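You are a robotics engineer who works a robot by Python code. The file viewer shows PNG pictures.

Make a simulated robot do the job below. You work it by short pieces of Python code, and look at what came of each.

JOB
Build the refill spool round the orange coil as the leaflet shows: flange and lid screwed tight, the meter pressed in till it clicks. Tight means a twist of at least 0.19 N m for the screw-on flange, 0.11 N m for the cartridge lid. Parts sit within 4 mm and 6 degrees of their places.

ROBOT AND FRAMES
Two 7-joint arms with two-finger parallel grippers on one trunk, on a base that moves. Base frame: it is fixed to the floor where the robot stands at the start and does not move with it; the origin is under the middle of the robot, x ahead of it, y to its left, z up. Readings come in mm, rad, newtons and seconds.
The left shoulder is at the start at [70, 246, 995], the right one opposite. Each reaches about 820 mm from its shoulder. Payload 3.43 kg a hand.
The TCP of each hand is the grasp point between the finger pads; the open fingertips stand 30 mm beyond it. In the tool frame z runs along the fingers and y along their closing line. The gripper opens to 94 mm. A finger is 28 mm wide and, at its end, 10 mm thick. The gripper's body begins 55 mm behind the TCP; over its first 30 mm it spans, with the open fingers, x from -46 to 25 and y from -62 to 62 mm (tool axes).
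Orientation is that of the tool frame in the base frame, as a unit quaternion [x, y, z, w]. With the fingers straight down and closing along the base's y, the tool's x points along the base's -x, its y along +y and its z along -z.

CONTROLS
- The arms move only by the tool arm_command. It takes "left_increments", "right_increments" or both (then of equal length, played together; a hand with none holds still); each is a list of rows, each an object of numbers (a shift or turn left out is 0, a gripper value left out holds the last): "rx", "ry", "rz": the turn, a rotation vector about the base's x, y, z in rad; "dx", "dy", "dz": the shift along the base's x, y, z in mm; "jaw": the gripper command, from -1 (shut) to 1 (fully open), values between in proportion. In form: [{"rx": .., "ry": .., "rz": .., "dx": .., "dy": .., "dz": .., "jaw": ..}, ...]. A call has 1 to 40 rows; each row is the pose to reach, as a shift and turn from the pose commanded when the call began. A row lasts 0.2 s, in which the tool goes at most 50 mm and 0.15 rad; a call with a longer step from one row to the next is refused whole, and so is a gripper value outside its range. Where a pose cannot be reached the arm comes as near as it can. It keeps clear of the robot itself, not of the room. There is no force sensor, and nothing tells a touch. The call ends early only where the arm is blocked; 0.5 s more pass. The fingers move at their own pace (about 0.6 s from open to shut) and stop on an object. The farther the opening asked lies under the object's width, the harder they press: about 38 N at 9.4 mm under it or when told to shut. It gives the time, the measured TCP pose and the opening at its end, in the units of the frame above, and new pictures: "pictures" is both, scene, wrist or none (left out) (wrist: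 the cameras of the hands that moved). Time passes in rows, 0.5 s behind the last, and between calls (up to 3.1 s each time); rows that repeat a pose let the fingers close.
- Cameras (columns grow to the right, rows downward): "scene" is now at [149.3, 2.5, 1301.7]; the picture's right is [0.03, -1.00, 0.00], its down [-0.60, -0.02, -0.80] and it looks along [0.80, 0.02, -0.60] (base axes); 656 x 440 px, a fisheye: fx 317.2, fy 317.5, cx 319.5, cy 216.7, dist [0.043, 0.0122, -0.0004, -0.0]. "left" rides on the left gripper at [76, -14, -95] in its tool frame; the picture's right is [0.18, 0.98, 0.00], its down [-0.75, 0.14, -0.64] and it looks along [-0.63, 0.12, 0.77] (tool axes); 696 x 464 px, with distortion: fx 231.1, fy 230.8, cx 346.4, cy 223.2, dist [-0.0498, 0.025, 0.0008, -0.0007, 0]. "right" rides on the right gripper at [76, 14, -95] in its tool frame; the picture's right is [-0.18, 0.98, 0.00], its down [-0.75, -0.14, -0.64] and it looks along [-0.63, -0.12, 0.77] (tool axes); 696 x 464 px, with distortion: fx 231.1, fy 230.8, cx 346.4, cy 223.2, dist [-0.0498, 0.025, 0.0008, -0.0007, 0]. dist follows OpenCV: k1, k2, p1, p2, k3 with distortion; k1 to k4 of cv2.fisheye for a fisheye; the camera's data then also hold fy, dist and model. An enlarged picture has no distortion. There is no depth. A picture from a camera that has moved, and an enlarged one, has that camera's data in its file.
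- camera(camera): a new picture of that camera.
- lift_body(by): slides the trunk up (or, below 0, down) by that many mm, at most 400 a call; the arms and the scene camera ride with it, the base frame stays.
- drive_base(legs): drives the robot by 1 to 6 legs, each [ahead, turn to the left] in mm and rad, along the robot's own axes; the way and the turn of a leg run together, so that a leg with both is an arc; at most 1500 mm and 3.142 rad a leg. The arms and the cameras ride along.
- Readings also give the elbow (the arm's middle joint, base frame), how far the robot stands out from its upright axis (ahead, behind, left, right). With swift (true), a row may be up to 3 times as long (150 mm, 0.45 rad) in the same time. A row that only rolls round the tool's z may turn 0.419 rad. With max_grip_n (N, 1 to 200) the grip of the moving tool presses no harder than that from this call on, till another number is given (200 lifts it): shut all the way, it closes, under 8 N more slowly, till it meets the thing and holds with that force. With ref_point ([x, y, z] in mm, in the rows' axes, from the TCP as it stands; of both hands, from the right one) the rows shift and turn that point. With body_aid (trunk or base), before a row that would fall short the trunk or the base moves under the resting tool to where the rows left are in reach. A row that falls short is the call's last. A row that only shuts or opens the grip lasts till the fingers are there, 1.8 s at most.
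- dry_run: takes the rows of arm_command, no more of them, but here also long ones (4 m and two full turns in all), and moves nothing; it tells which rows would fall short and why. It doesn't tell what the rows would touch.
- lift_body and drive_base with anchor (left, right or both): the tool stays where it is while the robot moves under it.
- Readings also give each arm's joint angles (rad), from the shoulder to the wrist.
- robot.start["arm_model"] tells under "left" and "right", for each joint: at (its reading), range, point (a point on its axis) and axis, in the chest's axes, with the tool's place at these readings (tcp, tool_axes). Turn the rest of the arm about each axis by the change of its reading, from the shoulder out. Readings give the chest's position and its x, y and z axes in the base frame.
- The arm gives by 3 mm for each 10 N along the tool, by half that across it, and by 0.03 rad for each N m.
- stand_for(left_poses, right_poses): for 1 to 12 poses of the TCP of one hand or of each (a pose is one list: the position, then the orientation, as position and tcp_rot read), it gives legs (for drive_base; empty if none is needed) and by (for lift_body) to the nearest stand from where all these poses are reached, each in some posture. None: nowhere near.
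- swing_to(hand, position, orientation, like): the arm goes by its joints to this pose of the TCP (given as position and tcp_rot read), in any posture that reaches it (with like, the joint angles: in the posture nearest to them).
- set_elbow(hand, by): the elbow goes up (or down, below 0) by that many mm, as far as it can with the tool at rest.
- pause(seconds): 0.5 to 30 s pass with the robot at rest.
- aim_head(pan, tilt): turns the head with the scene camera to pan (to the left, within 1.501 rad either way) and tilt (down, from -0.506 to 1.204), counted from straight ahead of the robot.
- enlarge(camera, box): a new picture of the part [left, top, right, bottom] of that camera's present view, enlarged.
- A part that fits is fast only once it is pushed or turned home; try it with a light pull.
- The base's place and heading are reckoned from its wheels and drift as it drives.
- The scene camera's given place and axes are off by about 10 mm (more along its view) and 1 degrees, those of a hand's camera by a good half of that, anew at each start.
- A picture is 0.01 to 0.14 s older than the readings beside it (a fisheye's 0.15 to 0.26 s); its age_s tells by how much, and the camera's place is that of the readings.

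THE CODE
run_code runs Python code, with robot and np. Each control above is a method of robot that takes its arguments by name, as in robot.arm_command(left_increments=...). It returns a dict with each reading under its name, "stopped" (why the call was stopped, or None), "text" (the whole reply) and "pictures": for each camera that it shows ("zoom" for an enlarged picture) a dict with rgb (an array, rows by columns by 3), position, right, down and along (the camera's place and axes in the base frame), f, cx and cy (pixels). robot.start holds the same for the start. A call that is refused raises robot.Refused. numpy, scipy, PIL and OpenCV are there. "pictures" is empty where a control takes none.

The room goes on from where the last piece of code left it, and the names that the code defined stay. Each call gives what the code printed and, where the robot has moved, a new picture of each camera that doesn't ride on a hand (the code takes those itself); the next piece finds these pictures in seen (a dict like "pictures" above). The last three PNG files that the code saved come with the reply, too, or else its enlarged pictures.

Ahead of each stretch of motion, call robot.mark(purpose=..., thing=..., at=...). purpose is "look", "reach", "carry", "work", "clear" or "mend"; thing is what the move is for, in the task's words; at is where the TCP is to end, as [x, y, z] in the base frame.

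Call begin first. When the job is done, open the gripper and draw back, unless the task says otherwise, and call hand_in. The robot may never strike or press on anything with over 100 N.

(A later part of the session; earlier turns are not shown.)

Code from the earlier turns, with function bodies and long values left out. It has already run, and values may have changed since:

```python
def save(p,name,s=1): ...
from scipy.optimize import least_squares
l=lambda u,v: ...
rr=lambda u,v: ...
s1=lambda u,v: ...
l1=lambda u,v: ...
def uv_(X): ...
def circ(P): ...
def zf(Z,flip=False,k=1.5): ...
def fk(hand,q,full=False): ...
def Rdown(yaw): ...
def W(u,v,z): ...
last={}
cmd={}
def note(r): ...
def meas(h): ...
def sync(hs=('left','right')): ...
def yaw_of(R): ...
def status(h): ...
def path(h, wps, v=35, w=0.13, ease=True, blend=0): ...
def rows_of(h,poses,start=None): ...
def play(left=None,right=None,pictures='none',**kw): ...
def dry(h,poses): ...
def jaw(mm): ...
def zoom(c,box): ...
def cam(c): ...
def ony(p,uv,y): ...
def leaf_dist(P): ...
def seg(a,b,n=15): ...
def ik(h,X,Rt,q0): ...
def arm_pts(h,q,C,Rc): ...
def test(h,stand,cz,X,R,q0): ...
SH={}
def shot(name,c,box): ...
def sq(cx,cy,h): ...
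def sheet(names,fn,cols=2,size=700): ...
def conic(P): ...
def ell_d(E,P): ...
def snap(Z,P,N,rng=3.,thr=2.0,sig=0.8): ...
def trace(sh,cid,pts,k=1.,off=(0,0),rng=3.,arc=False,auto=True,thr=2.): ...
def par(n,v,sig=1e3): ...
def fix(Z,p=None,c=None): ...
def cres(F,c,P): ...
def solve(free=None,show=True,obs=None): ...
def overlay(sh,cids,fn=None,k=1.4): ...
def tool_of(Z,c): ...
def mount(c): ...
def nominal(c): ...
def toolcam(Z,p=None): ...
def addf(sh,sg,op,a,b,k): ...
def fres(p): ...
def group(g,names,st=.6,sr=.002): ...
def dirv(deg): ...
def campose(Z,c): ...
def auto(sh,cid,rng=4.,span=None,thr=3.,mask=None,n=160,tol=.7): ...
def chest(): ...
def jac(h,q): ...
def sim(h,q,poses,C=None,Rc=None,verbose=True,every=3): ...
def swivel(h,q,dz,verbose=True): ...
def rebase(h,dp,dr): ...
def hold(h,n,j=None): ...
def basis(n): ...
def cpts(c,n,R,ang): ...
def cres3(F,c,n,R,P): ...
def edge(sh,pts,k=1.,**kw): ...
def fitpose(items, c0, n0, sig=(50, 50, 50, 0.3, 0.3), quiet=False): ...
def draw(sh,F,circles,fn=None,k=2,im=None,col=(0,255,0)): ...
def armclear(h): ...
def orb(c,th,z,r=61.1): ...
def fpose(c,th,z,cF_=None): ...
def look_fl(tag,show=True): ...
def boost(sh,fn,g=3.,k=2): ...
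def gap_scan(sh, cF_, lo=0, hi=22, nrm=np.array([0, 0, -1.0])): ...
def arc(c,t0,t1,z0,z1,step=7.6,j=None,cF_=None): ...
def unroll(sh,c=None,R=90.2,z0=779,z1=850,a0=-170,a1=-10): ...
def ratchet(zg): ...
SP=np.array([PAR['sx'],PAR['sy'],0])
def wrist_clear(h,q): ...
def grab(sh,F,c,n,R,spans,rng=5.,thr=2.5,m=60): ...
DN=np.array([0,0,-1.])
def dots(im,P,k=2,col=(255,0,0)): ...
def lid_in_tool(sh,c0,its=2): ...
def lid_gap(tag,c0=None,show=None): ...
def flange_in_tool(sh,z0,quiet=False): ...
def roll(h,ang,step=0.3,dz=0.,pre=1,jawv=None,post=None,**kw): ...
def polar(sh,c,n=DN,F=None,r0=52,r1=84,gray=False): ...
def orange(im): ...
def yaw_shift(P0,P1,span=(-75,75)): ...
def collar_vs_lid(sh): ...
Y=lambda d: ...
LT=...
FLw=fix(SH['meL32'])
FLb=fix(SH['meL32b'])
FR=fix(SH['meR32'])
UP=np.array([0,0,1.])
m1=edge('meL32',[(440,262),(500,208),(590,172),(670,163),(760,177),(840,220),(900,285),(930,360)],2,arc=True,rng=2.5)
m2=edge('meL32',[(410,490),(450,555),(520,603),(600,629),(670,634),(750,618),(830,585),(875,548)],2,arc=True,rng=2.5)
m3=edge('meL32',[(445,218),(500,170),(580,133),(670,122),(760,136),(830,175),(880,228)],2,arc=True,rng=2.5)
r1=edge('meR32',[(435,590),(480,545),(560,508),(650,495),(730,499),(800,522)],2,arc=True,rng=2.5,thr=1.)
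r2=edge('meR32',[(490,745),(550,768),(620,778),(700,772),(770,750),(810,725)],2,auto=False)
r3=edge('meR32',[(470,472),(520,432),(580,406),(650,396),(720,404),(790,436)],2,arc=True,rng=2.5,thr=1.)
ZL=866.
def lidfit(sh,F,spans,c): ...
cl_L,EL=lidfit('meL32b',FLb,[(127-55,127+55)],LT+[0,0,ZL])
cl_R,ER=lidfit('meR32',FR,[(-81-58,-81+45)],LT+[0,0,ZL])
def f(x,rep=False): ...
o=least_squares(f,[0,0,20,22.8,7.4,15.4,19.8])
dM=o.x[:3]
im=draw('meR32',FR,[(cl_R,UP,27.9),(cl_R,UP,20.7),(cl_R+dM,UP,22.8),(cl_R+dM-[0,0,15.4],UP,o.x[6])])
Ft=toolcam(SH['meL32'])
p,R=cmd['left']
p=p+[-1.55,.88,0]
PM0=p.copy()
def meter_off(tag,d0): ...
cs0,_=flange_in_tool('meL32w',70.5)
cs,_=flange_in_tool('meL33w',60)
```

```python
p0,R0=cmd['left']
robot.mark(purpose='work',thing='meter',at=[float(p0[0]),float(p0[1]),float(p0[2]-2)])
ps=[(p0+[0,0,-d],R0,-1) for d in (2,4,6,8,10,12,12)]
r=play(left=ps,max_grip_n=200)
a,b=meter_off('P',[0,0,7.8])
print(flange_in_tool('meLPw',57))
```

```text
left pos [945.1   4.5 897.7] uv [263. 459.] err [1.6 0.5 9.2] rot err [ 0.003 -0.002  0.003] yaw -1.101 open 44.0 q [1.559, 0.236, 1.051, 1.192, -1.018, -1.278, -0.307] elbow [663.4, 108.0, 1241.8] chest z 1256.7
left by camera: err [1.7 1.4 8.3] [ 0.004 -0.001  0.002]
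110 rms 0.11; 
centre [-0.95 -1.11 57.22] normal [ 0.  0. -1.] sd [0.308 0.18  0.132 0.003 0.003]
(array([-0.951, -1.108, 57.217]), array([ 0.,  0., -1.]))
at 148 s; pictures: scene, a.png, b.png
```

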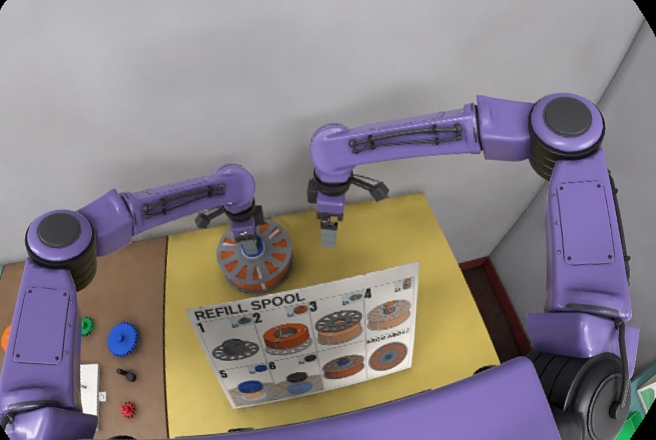

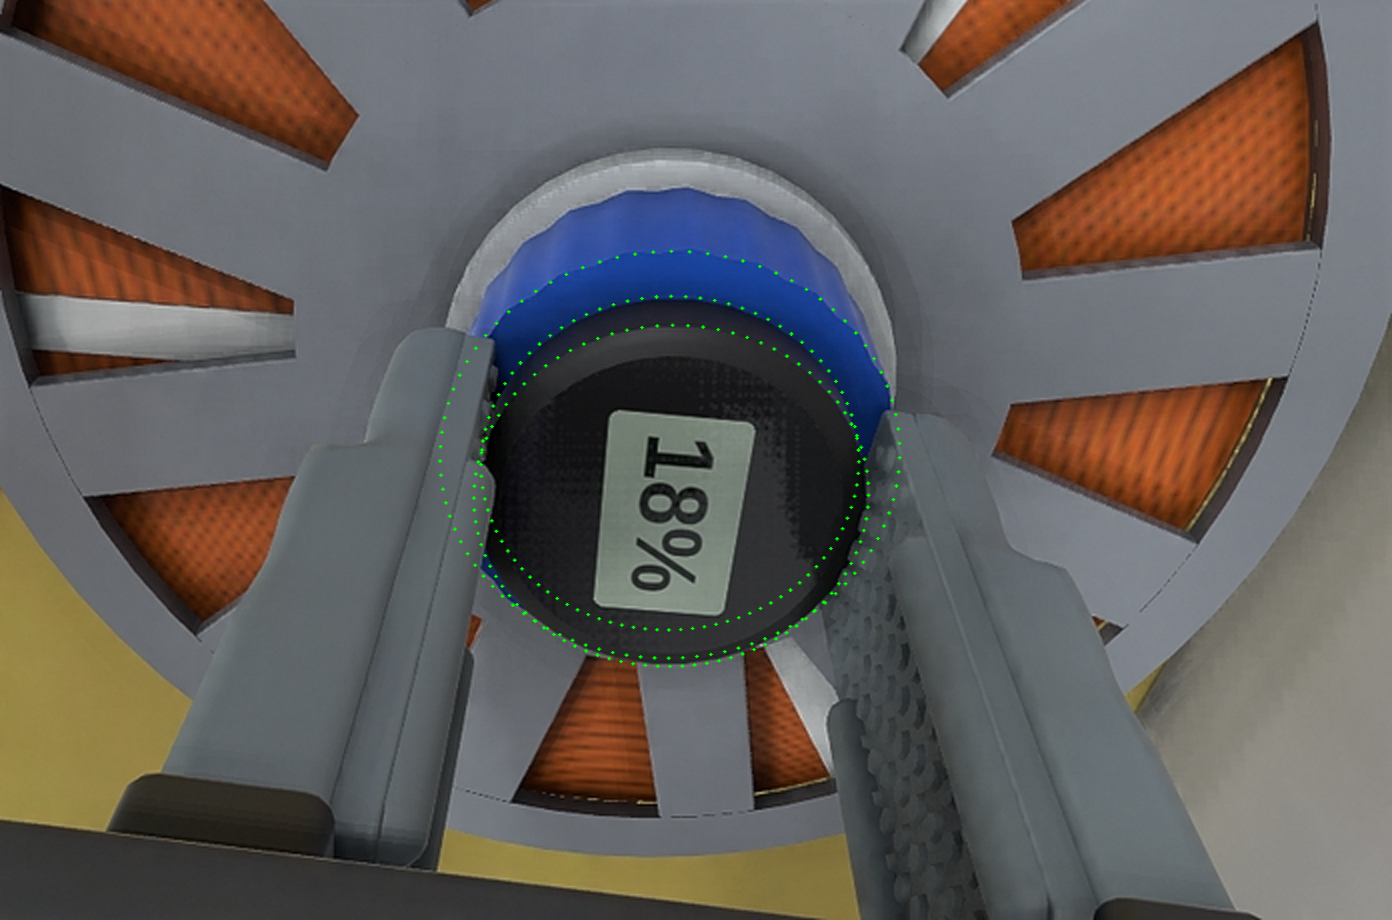

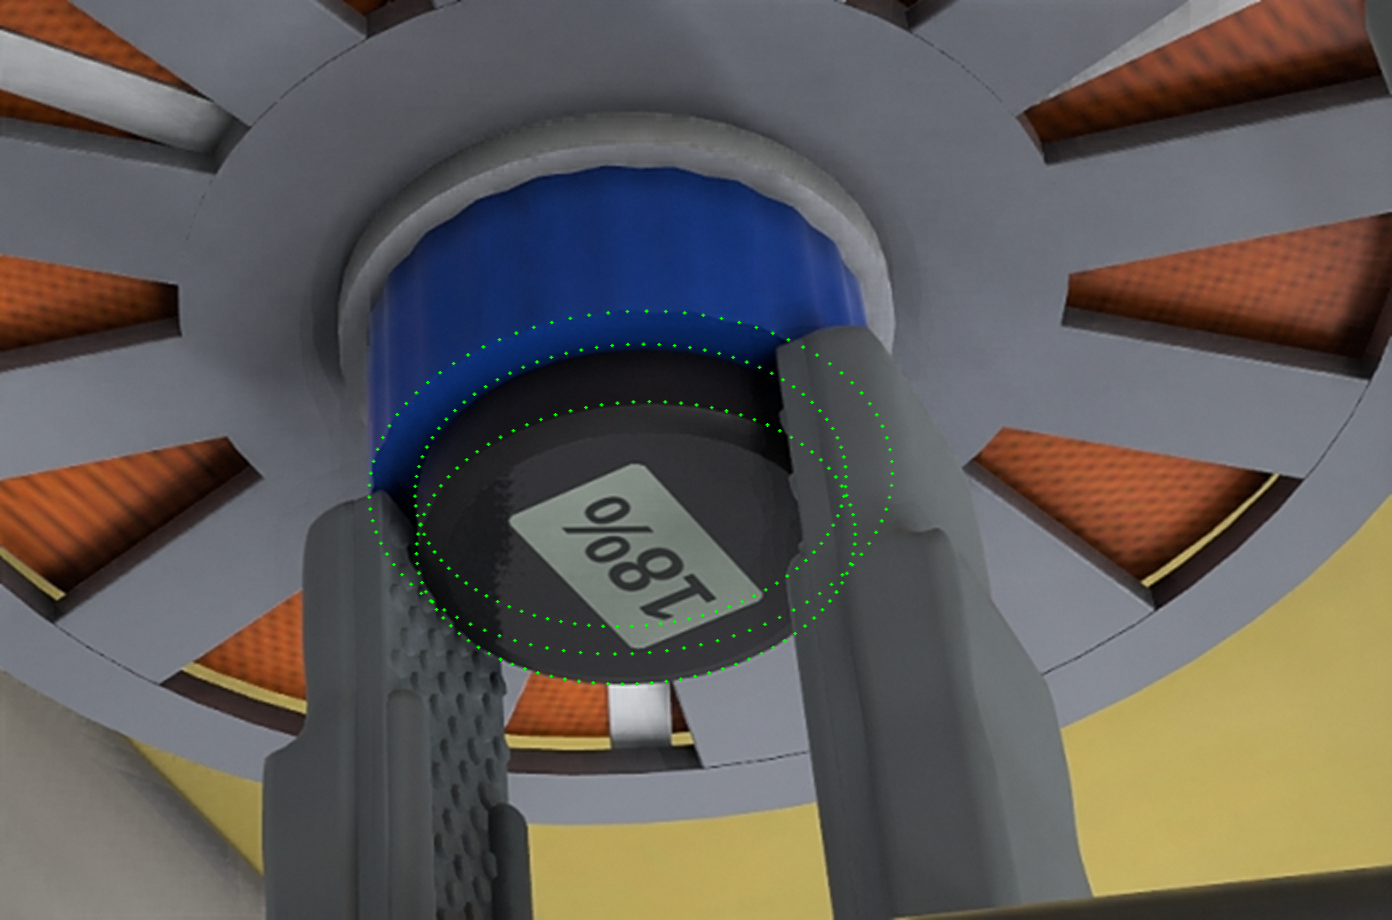

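```python
PS=p0.copy()
robot.mark(purpose='work',thing='meter',at=[float(PS[0]),float(PS[1]),float(PS[2]+2.5)])
ps=[(PS+[0,0,d],R0,-1) for d in (-8,-4,0,2.5,2.5)]
r=play(left=ps)
a2,b2=meter_off('Q',[0,0,7.8])
print(flange_in_tool('meLQw',61))
print(a,b); print(a2,b2)
save(SH['meRQ'],'c.png')
```

```text
left pos [944.2   4.4 903.3] uv [263. 458.] err [0.7 0.4 0.3] rot err [ 0.004 -0.     0.001] yaw -1.103 open 44.0 q [1.58, 0.244, 1.044, 1.218, -1.012, -1.276, -0.297] elbow [661.3, 107.0, 1244.9] chest z 1256.2
left by camera: err [ 1.7  1.4 -1.3] [ 0.003 -0.     0.   ]
111 rms 0.16; 
centre [-0.81 -1.16 61.83] normal [ 0.  0. -1.] sd [0.31  0.178 0.137 0.003 0.003]
(array([-0.812, -1.156, 61.83 ]), array([ 0.,  0., -1.]))
[945.589   4.869 866.   ] [944.927   4.72  866.   ]
[946.658   3.75  866.001] [944.745  -0.237 866.   ]
at 149 s; pictures: scene, a.png, b.png, c.png
```

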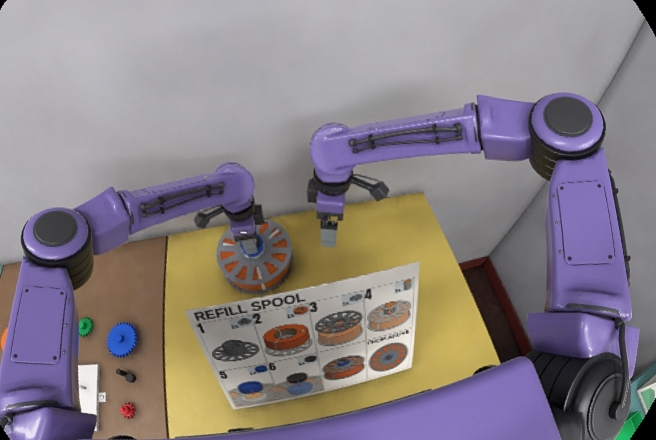

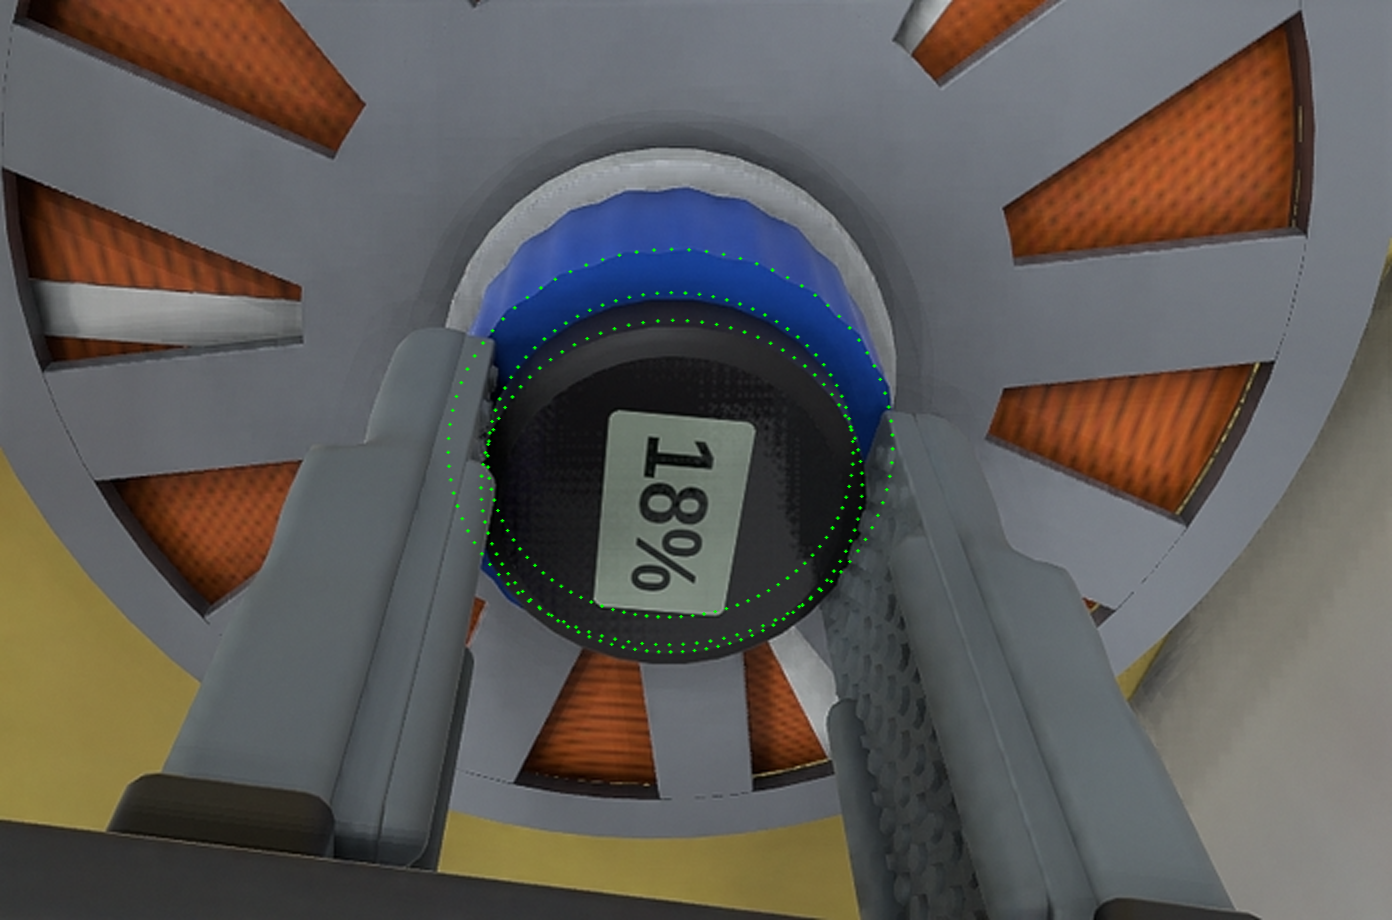

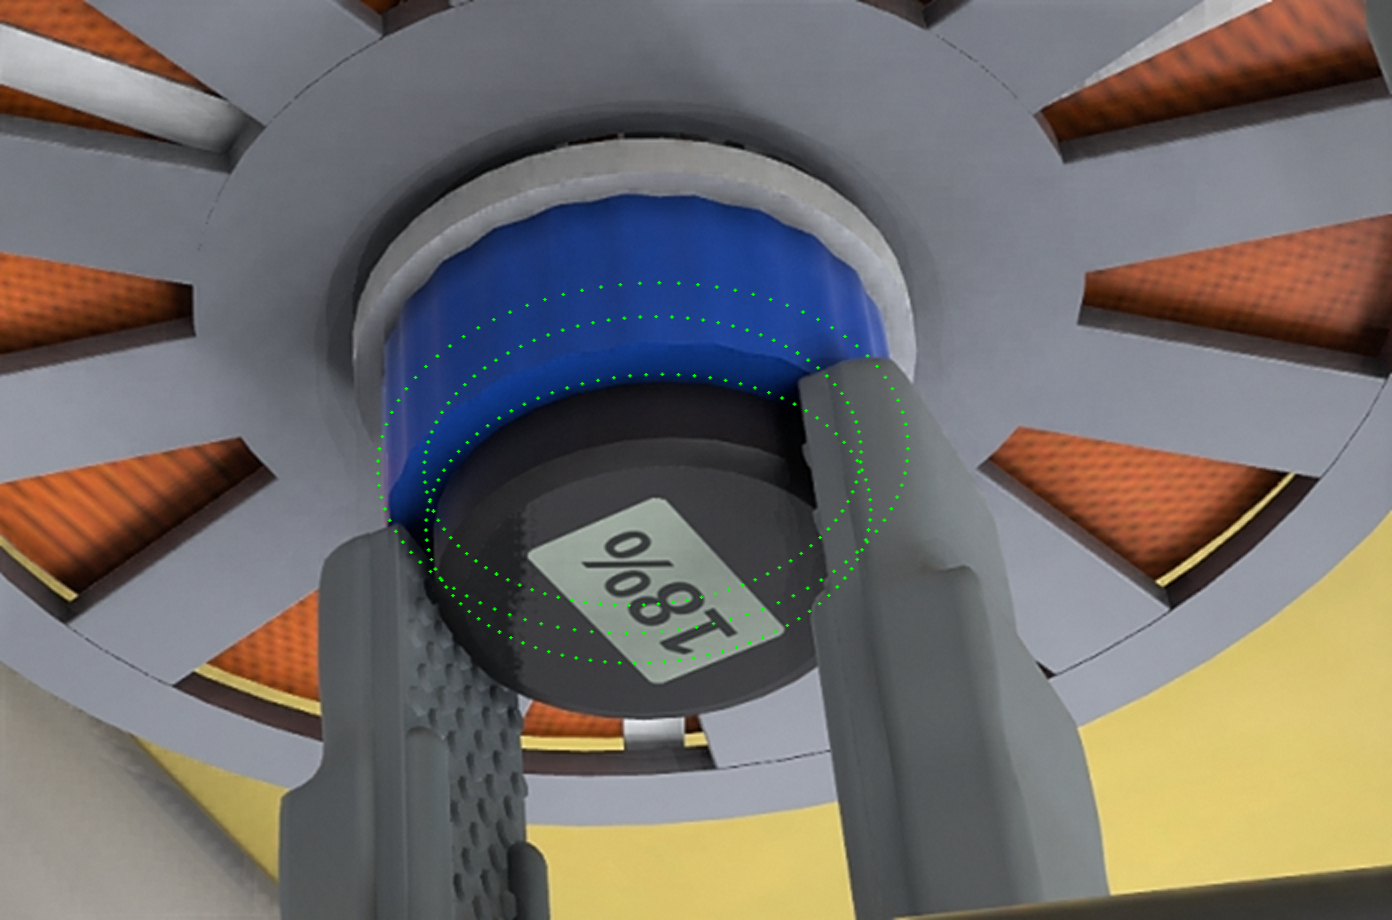

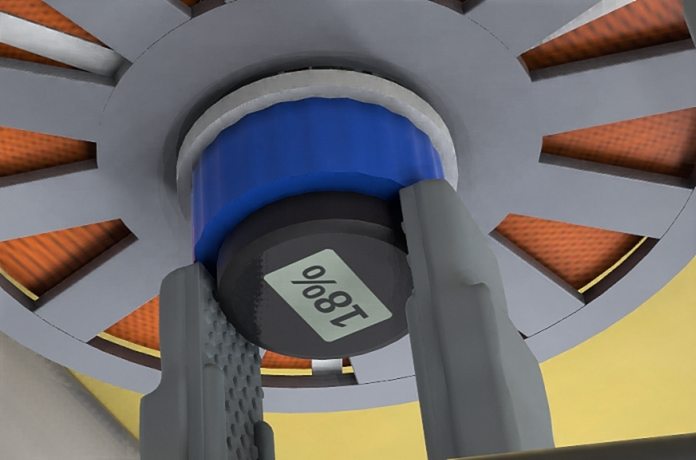

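```python
A=SH['meLP']['rgb'].astype(np.float32); B=SH['meLQ']['rgb'].astype(np.float32)
import cv2
print(A.shape)
# lid patch and meter patch shift between pressed and pulled
for nm,(x0,y0,x1,y1) in dict(lid=(250,85,430,140),meter=(280,190,400,320)).items():
    g1=cv2.cvtColor(A[y0:y1,x0:x1],cv2.COLOR_RGB2GRAY); g2=cv2.cvtColor(B[y0:y1,x0:x1],cv2.COLOR_RGB2GRAY)
    M=np.eye(2,3,dtype=np.float32)
    cc,M=cv2.findTransformECC(g1,g2,M,cv2.MOTION_TRANSLATION)
    print(nm,cc,M[:,2])
Z=shot('lf1','scene',[180,250,430,417]); save(Z,'a.png',2)
Z=shot('lf2','scene',[305,285,425,365]); save(Z,'b.png',2)
Z=shot('lf3','scene',[215,345,335,425]); save(Z,'c.png',2)
```

```text
(460, 696, 3)
lid 0.9710508991334222 [ 0.242 -0.331]
meter 0.9983902437910432 [-0.024  0.029]
at 149 s; pictures: a.png, b.png, c.png
```

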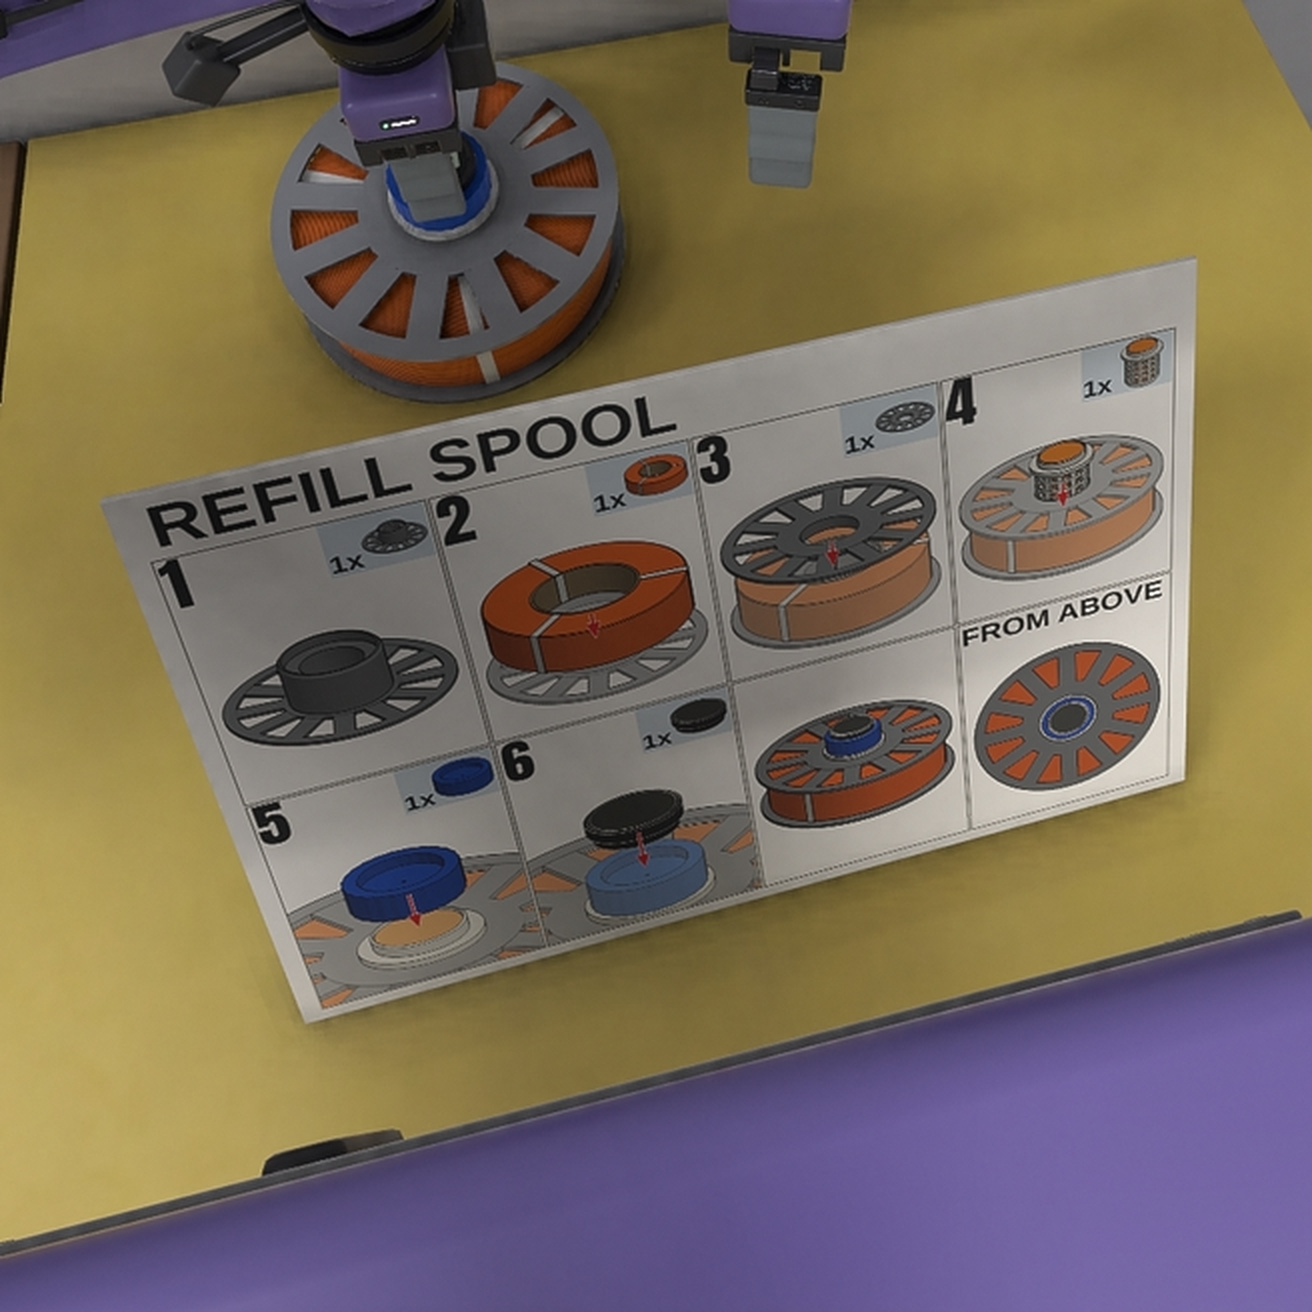

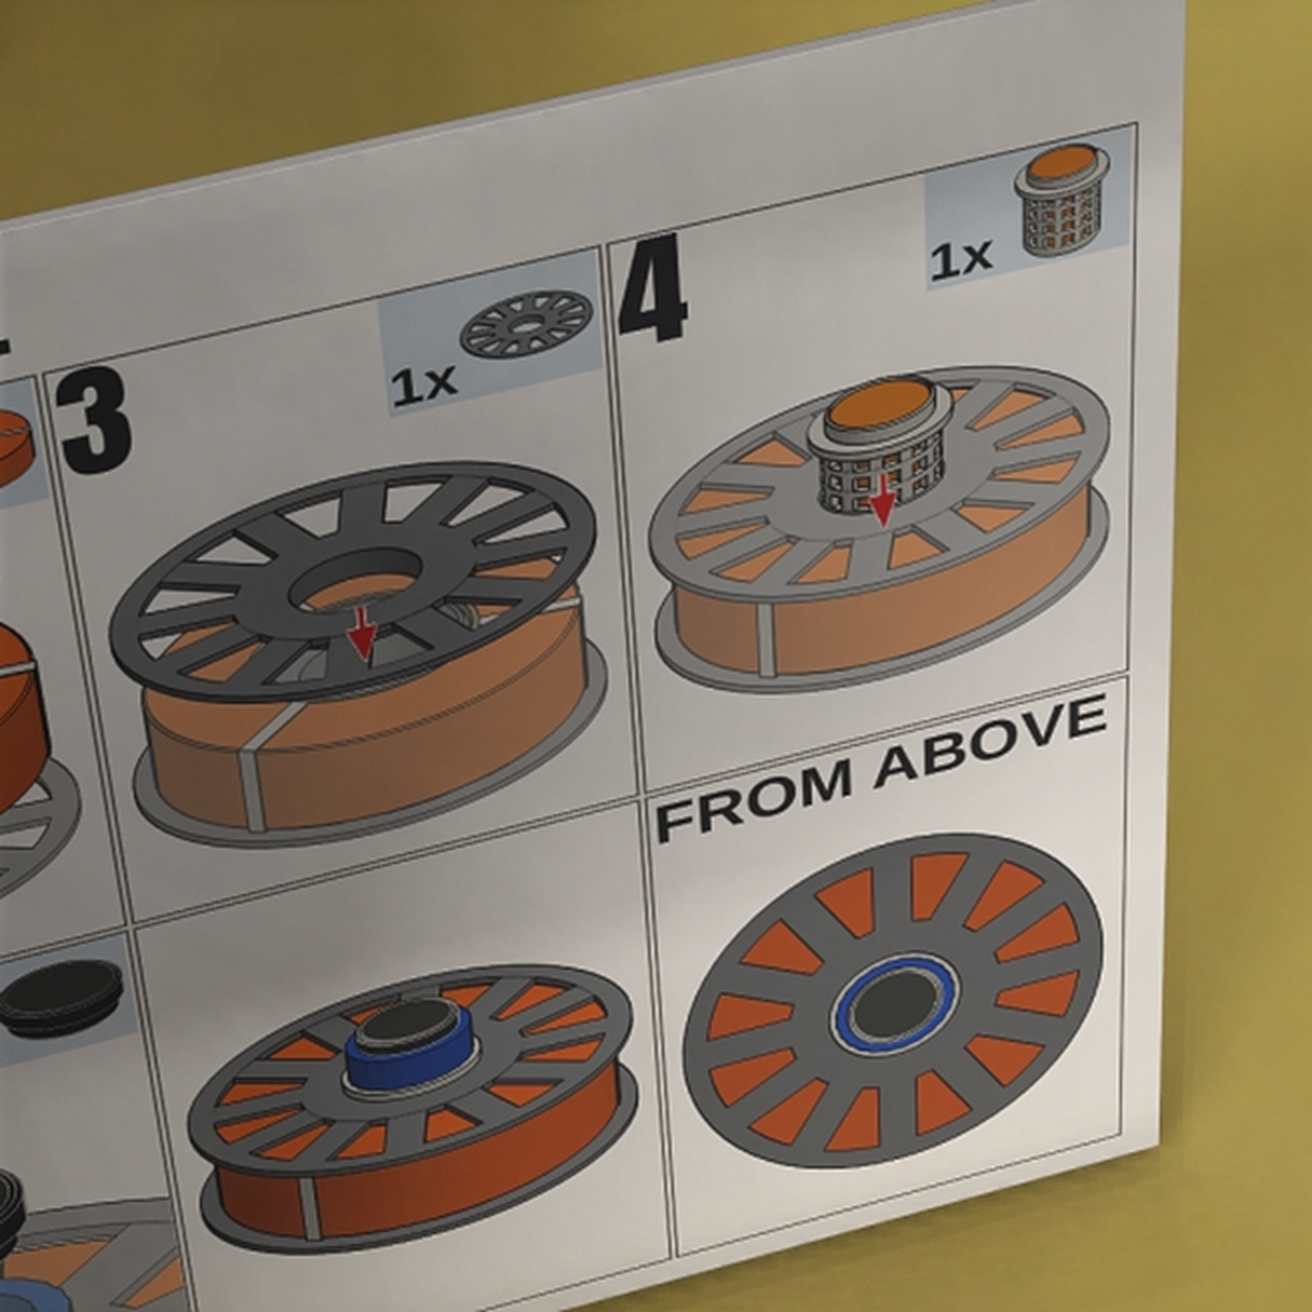

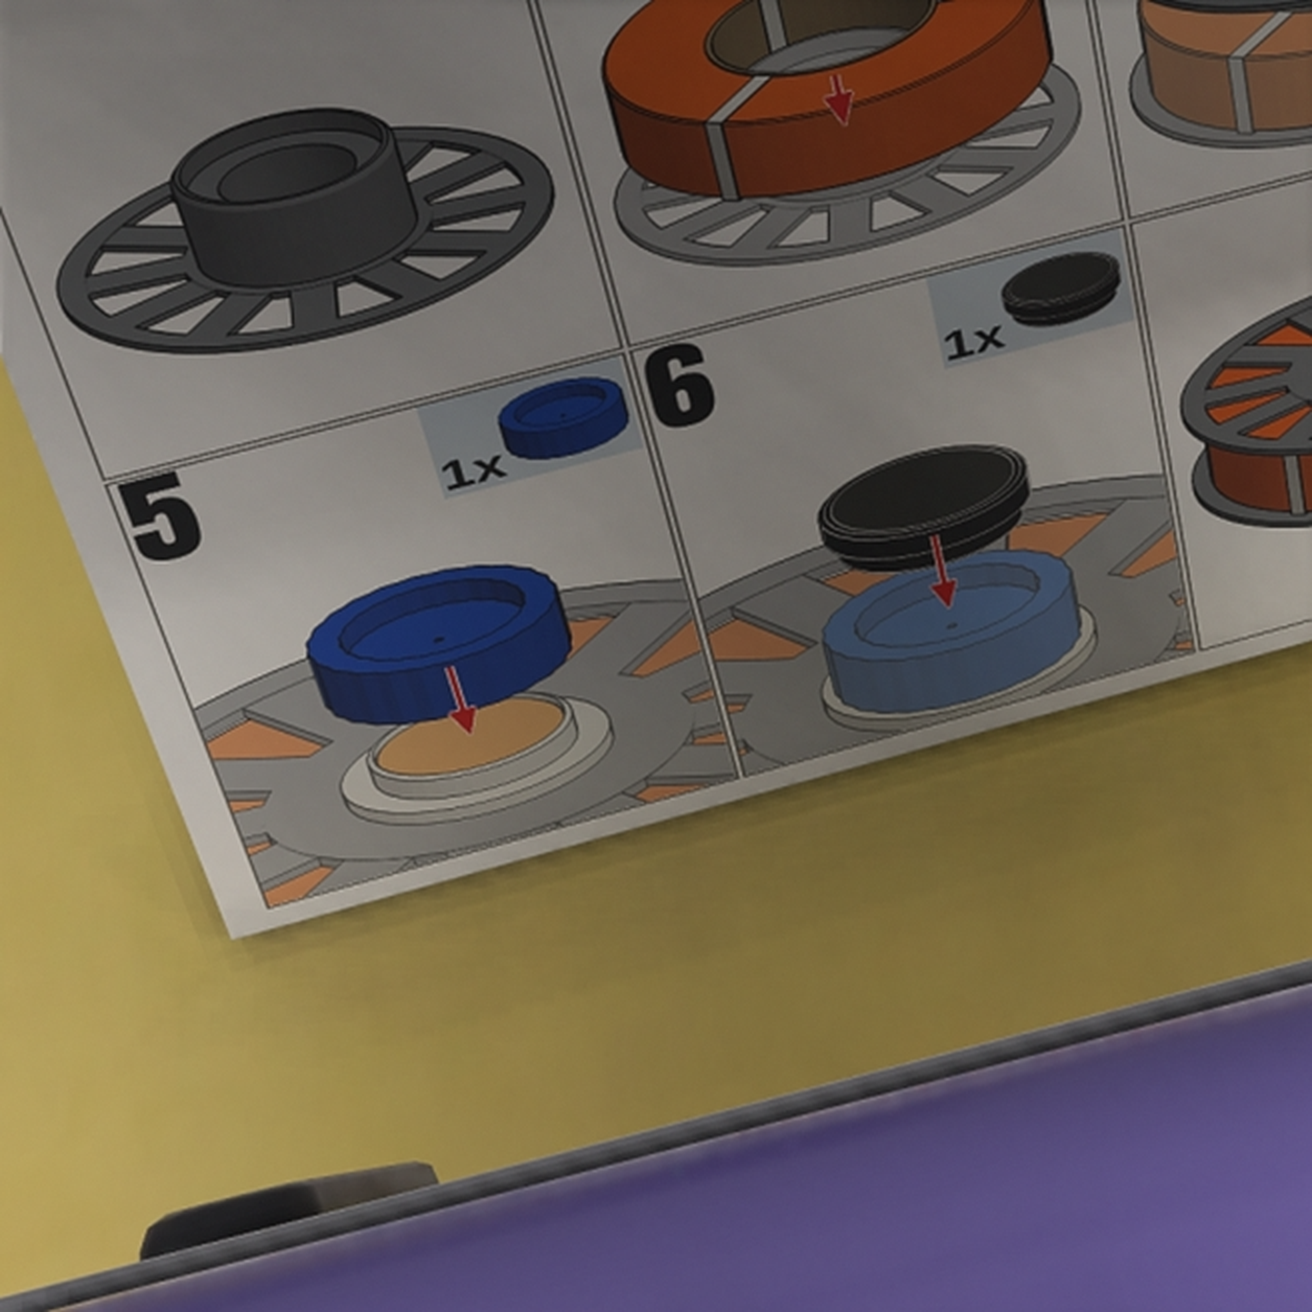

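```python
robot.mark(purpose='carry',thing='cartridge with lid and meter',at=[float(PS[0]),float(PS[1]),float(PS[2]-2.5)])
ps=[(PS+[0,0,d],R0,-1) for d in (0,-2.5,-3.5)]
r=play(left=ps)
shot('seatW','left',[100,20,600,330])
print(flange_in_tool('seatW',57))
u,v=uv_(PS)
END=W(u-70,v-10,1010)
psC=hold('left',2,jaw(75))+path('left',[(PS+[0,0,60],None,jaw(90)),(END,None,jaw(90))],v=30,blend=1)
print(END,len(psC)); print(dry('left',psC)); print(armclear('left'))
```

```text
left pos [945.8   4.4 898. ] uv [264. 459.] err [2.3 0.4 1. ] rot err [ 0.004 -0.     0.001] yaw -1.103 open 44.0 q [1.569, 0.237, 1.04, 1.206, -1.016, -1.269, -0.304] elbow [664.1, 106.8, 1240.9] chest z 1256.3
110 rms 0.13; 
centre [-0.88 -1.21 57.25] normal [ 0.  0. -1.] sd [0.308 0.18  0.132 0.003 0.003]
(array([-0.884, -1.213, 57.245]), array([ 0.,  0., -1.]))
[ 903.033   61.802 1010.   ] 9
every row is in reach
None
173.0
at 150 s; pictures: scene, 265_zoom.png
```

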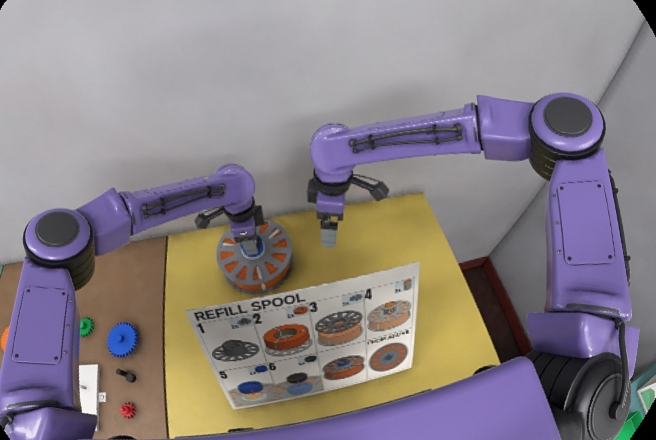

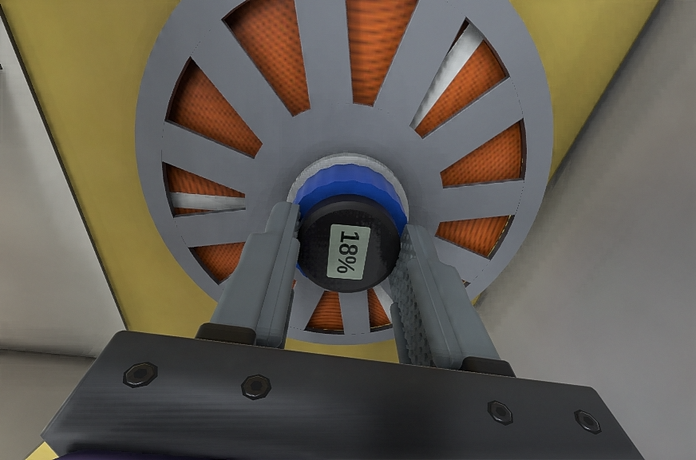

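```python
robot.mark(purpose='clear',thing='meter',at=[float(x) for x in END])
r=play(left=psC)
print(armclear('left'))
save(shot('finS','scene',sq(254,250,46)),'a.png',1.5)
save(shot('finR','right',[300,190,450,330]),'b.png',1.5)
Lc=cam('left'); save(Lc,'c.png',1.5)
```

```text
left pos [ 904.8   62.7 1010.7] uv [193. 449.] err [1.8 0.9 0.7] rot err [ 0.002 -0.001  0.001] yaw -1.103 open 89.9 q [1.827, 0.524, 1.061, 1.513, -0.901, -1.44, -0.274] elbow [602.4, 160.9, 1308.4] chest z 1255.9
243.0
at 153 s; pictures: scene, a.png, b.png, c.png
```

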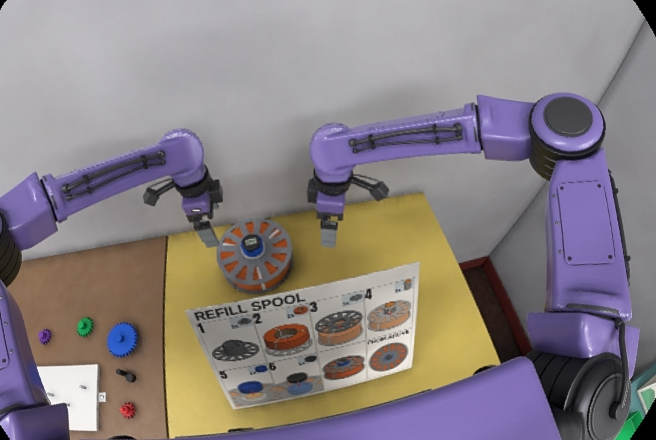

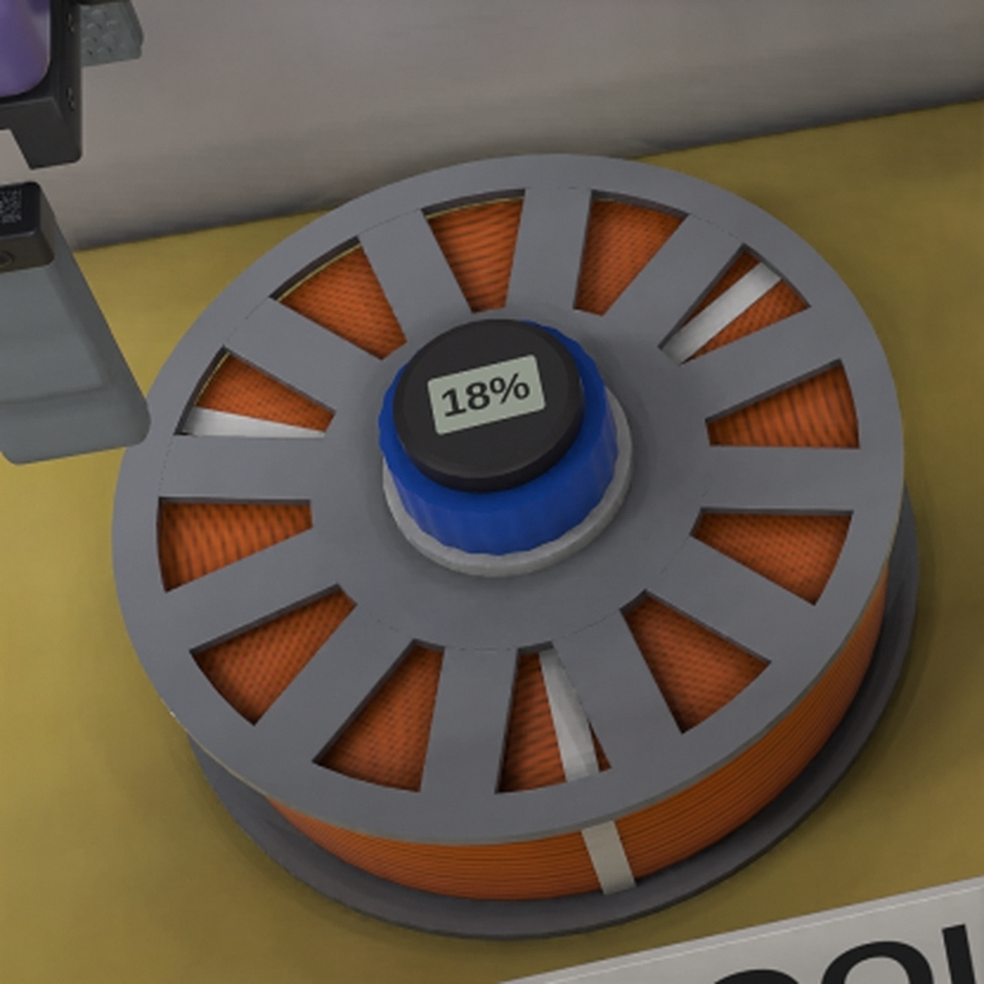

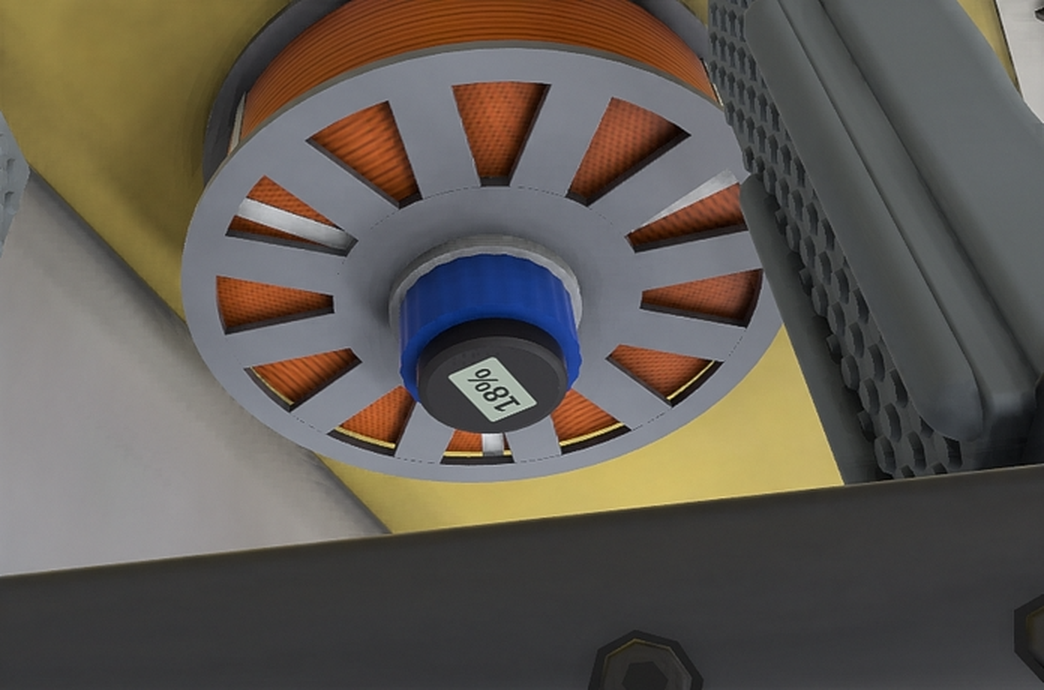

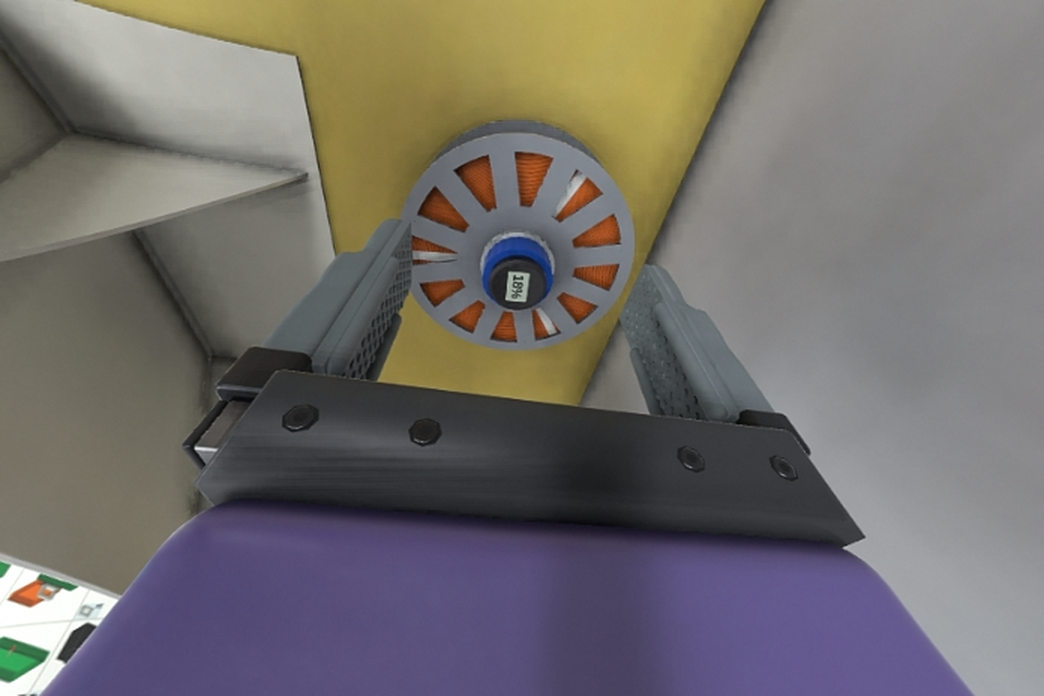

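```python
shot('finR2','right',[335,230,410,295]); FR_=fix(SH['finR2'])
c=LT+[0,0,ZL]
for rng in (14,6,4):
    it=[(FR_,0,27.9,grab('finR2',FR_,c,UP,27.9,[(-139,-36)],rng=rng)),(FR_,-21,27.9,grab('finR2',FR_,c-[0,0,21],UP,27.9,[(-124,-51)],rng=rng))]
    if rng>10: it=it[1:]
    it=[(F,h,R,e[np.abs(cres3(F,c+[0,0,h],UP,R,e)-np.median(cres3(F,c+[0,0,h],UP,R,e)))<(9 if rng>5 else 2.5)]) for F,h,R,e in it]
    c,n=fitpose(it,c,UP,sig=(9,9,.01,.0005,.0005),quiet=True)
print('lid top',c)
draw('finR2',FR_,[(c,UP,27.9),(c+[0,0,7.8],UP,23),(c,UP,23)],'a.png')
shot('finL','left',[250,70,440,250]); campose(SH['finL'],'left'); FL_=fix(SH['finL'])
cf=np.array([SP[0],SP[1],839.9])
for rng in (20,8,4):
    e=grab('finL',FL_,cf,UP,99,[(-180,180)],rng=rng,thr=4)
    r_=cres3(FL_,cf,UP,99,e); e=e[np.abs(r_-np.median(r_))<max(rng/2,2.5)]
    cf,n=fitpose([(FL_,0,99,e)],cf,UP,sig=(9,9,.3,.002,.002),quiet=rng>5)
draw('finL',FL_,[(cf,UP,99),(cf+[0,0,26.1],UP,27.9),(cf+[0,0,33.9],UP,23)],'b.png')
```

```text
lid top [944.095   3.764 866.   ]
left by camera: err [-0.3  2.  -0.4] [ 0.003 -0.001  0.001]
57 rms 0.44; 
centre [942.88   4.81 840.48] normal [-0.002  0.002  1.   ] sd [0.109 0.107 0.194 0.002 0.002]
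at 153 s; pictures: a.png, b.png
```

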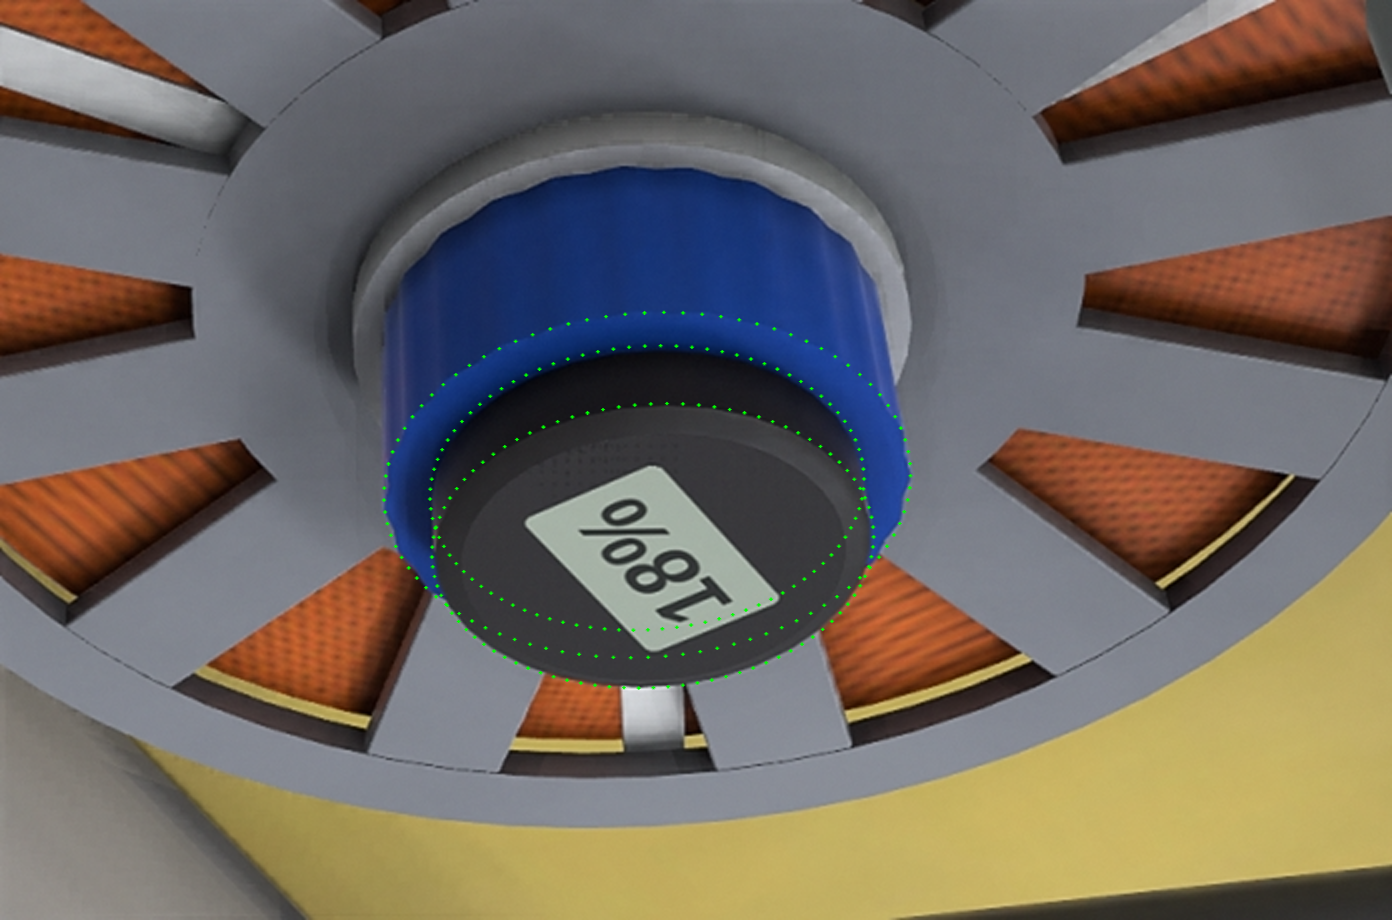

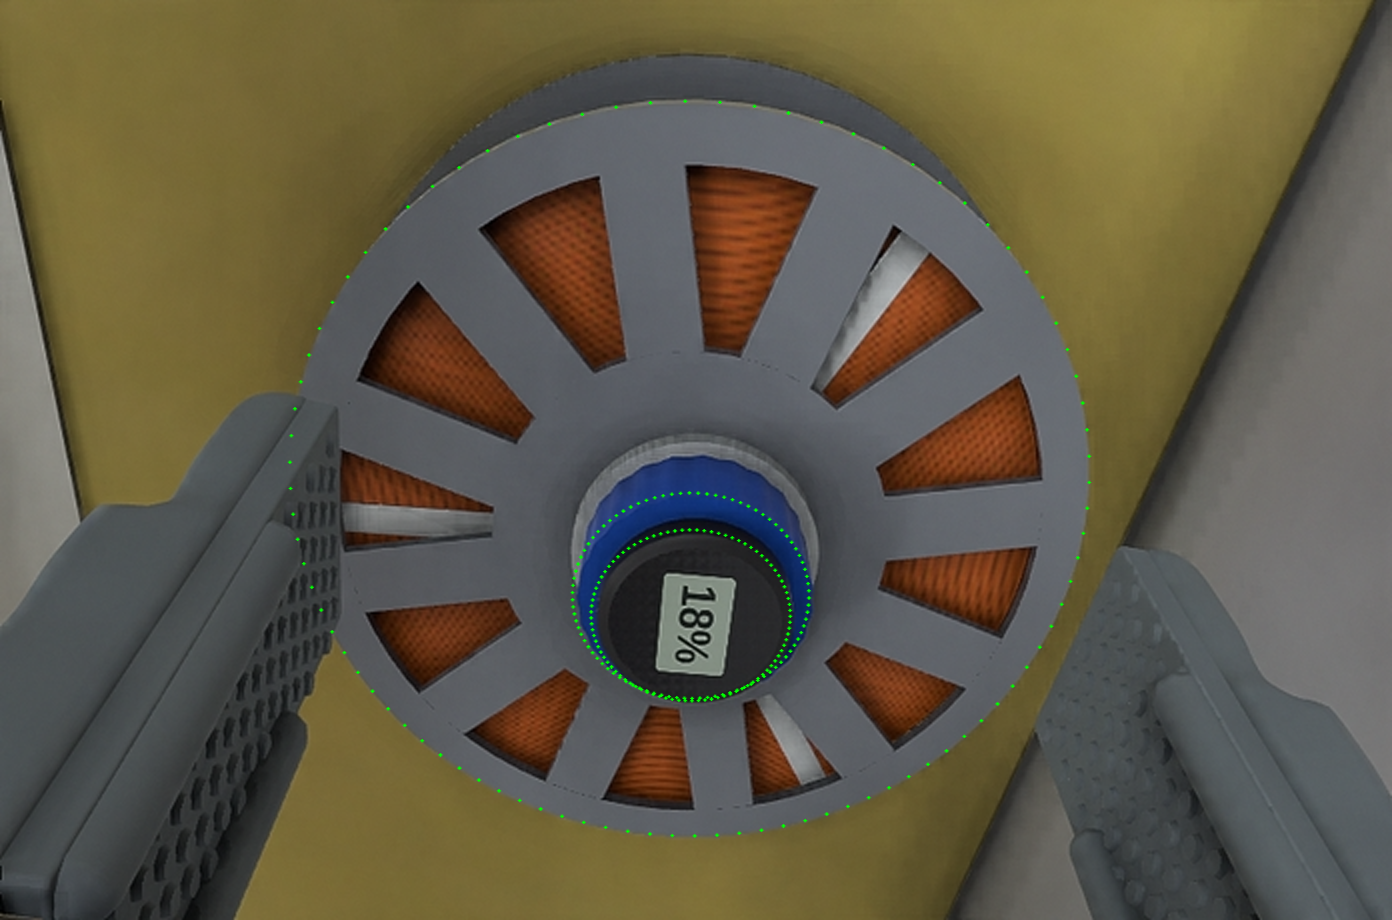

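Request:
hand_in()

```text
Handed in.
```

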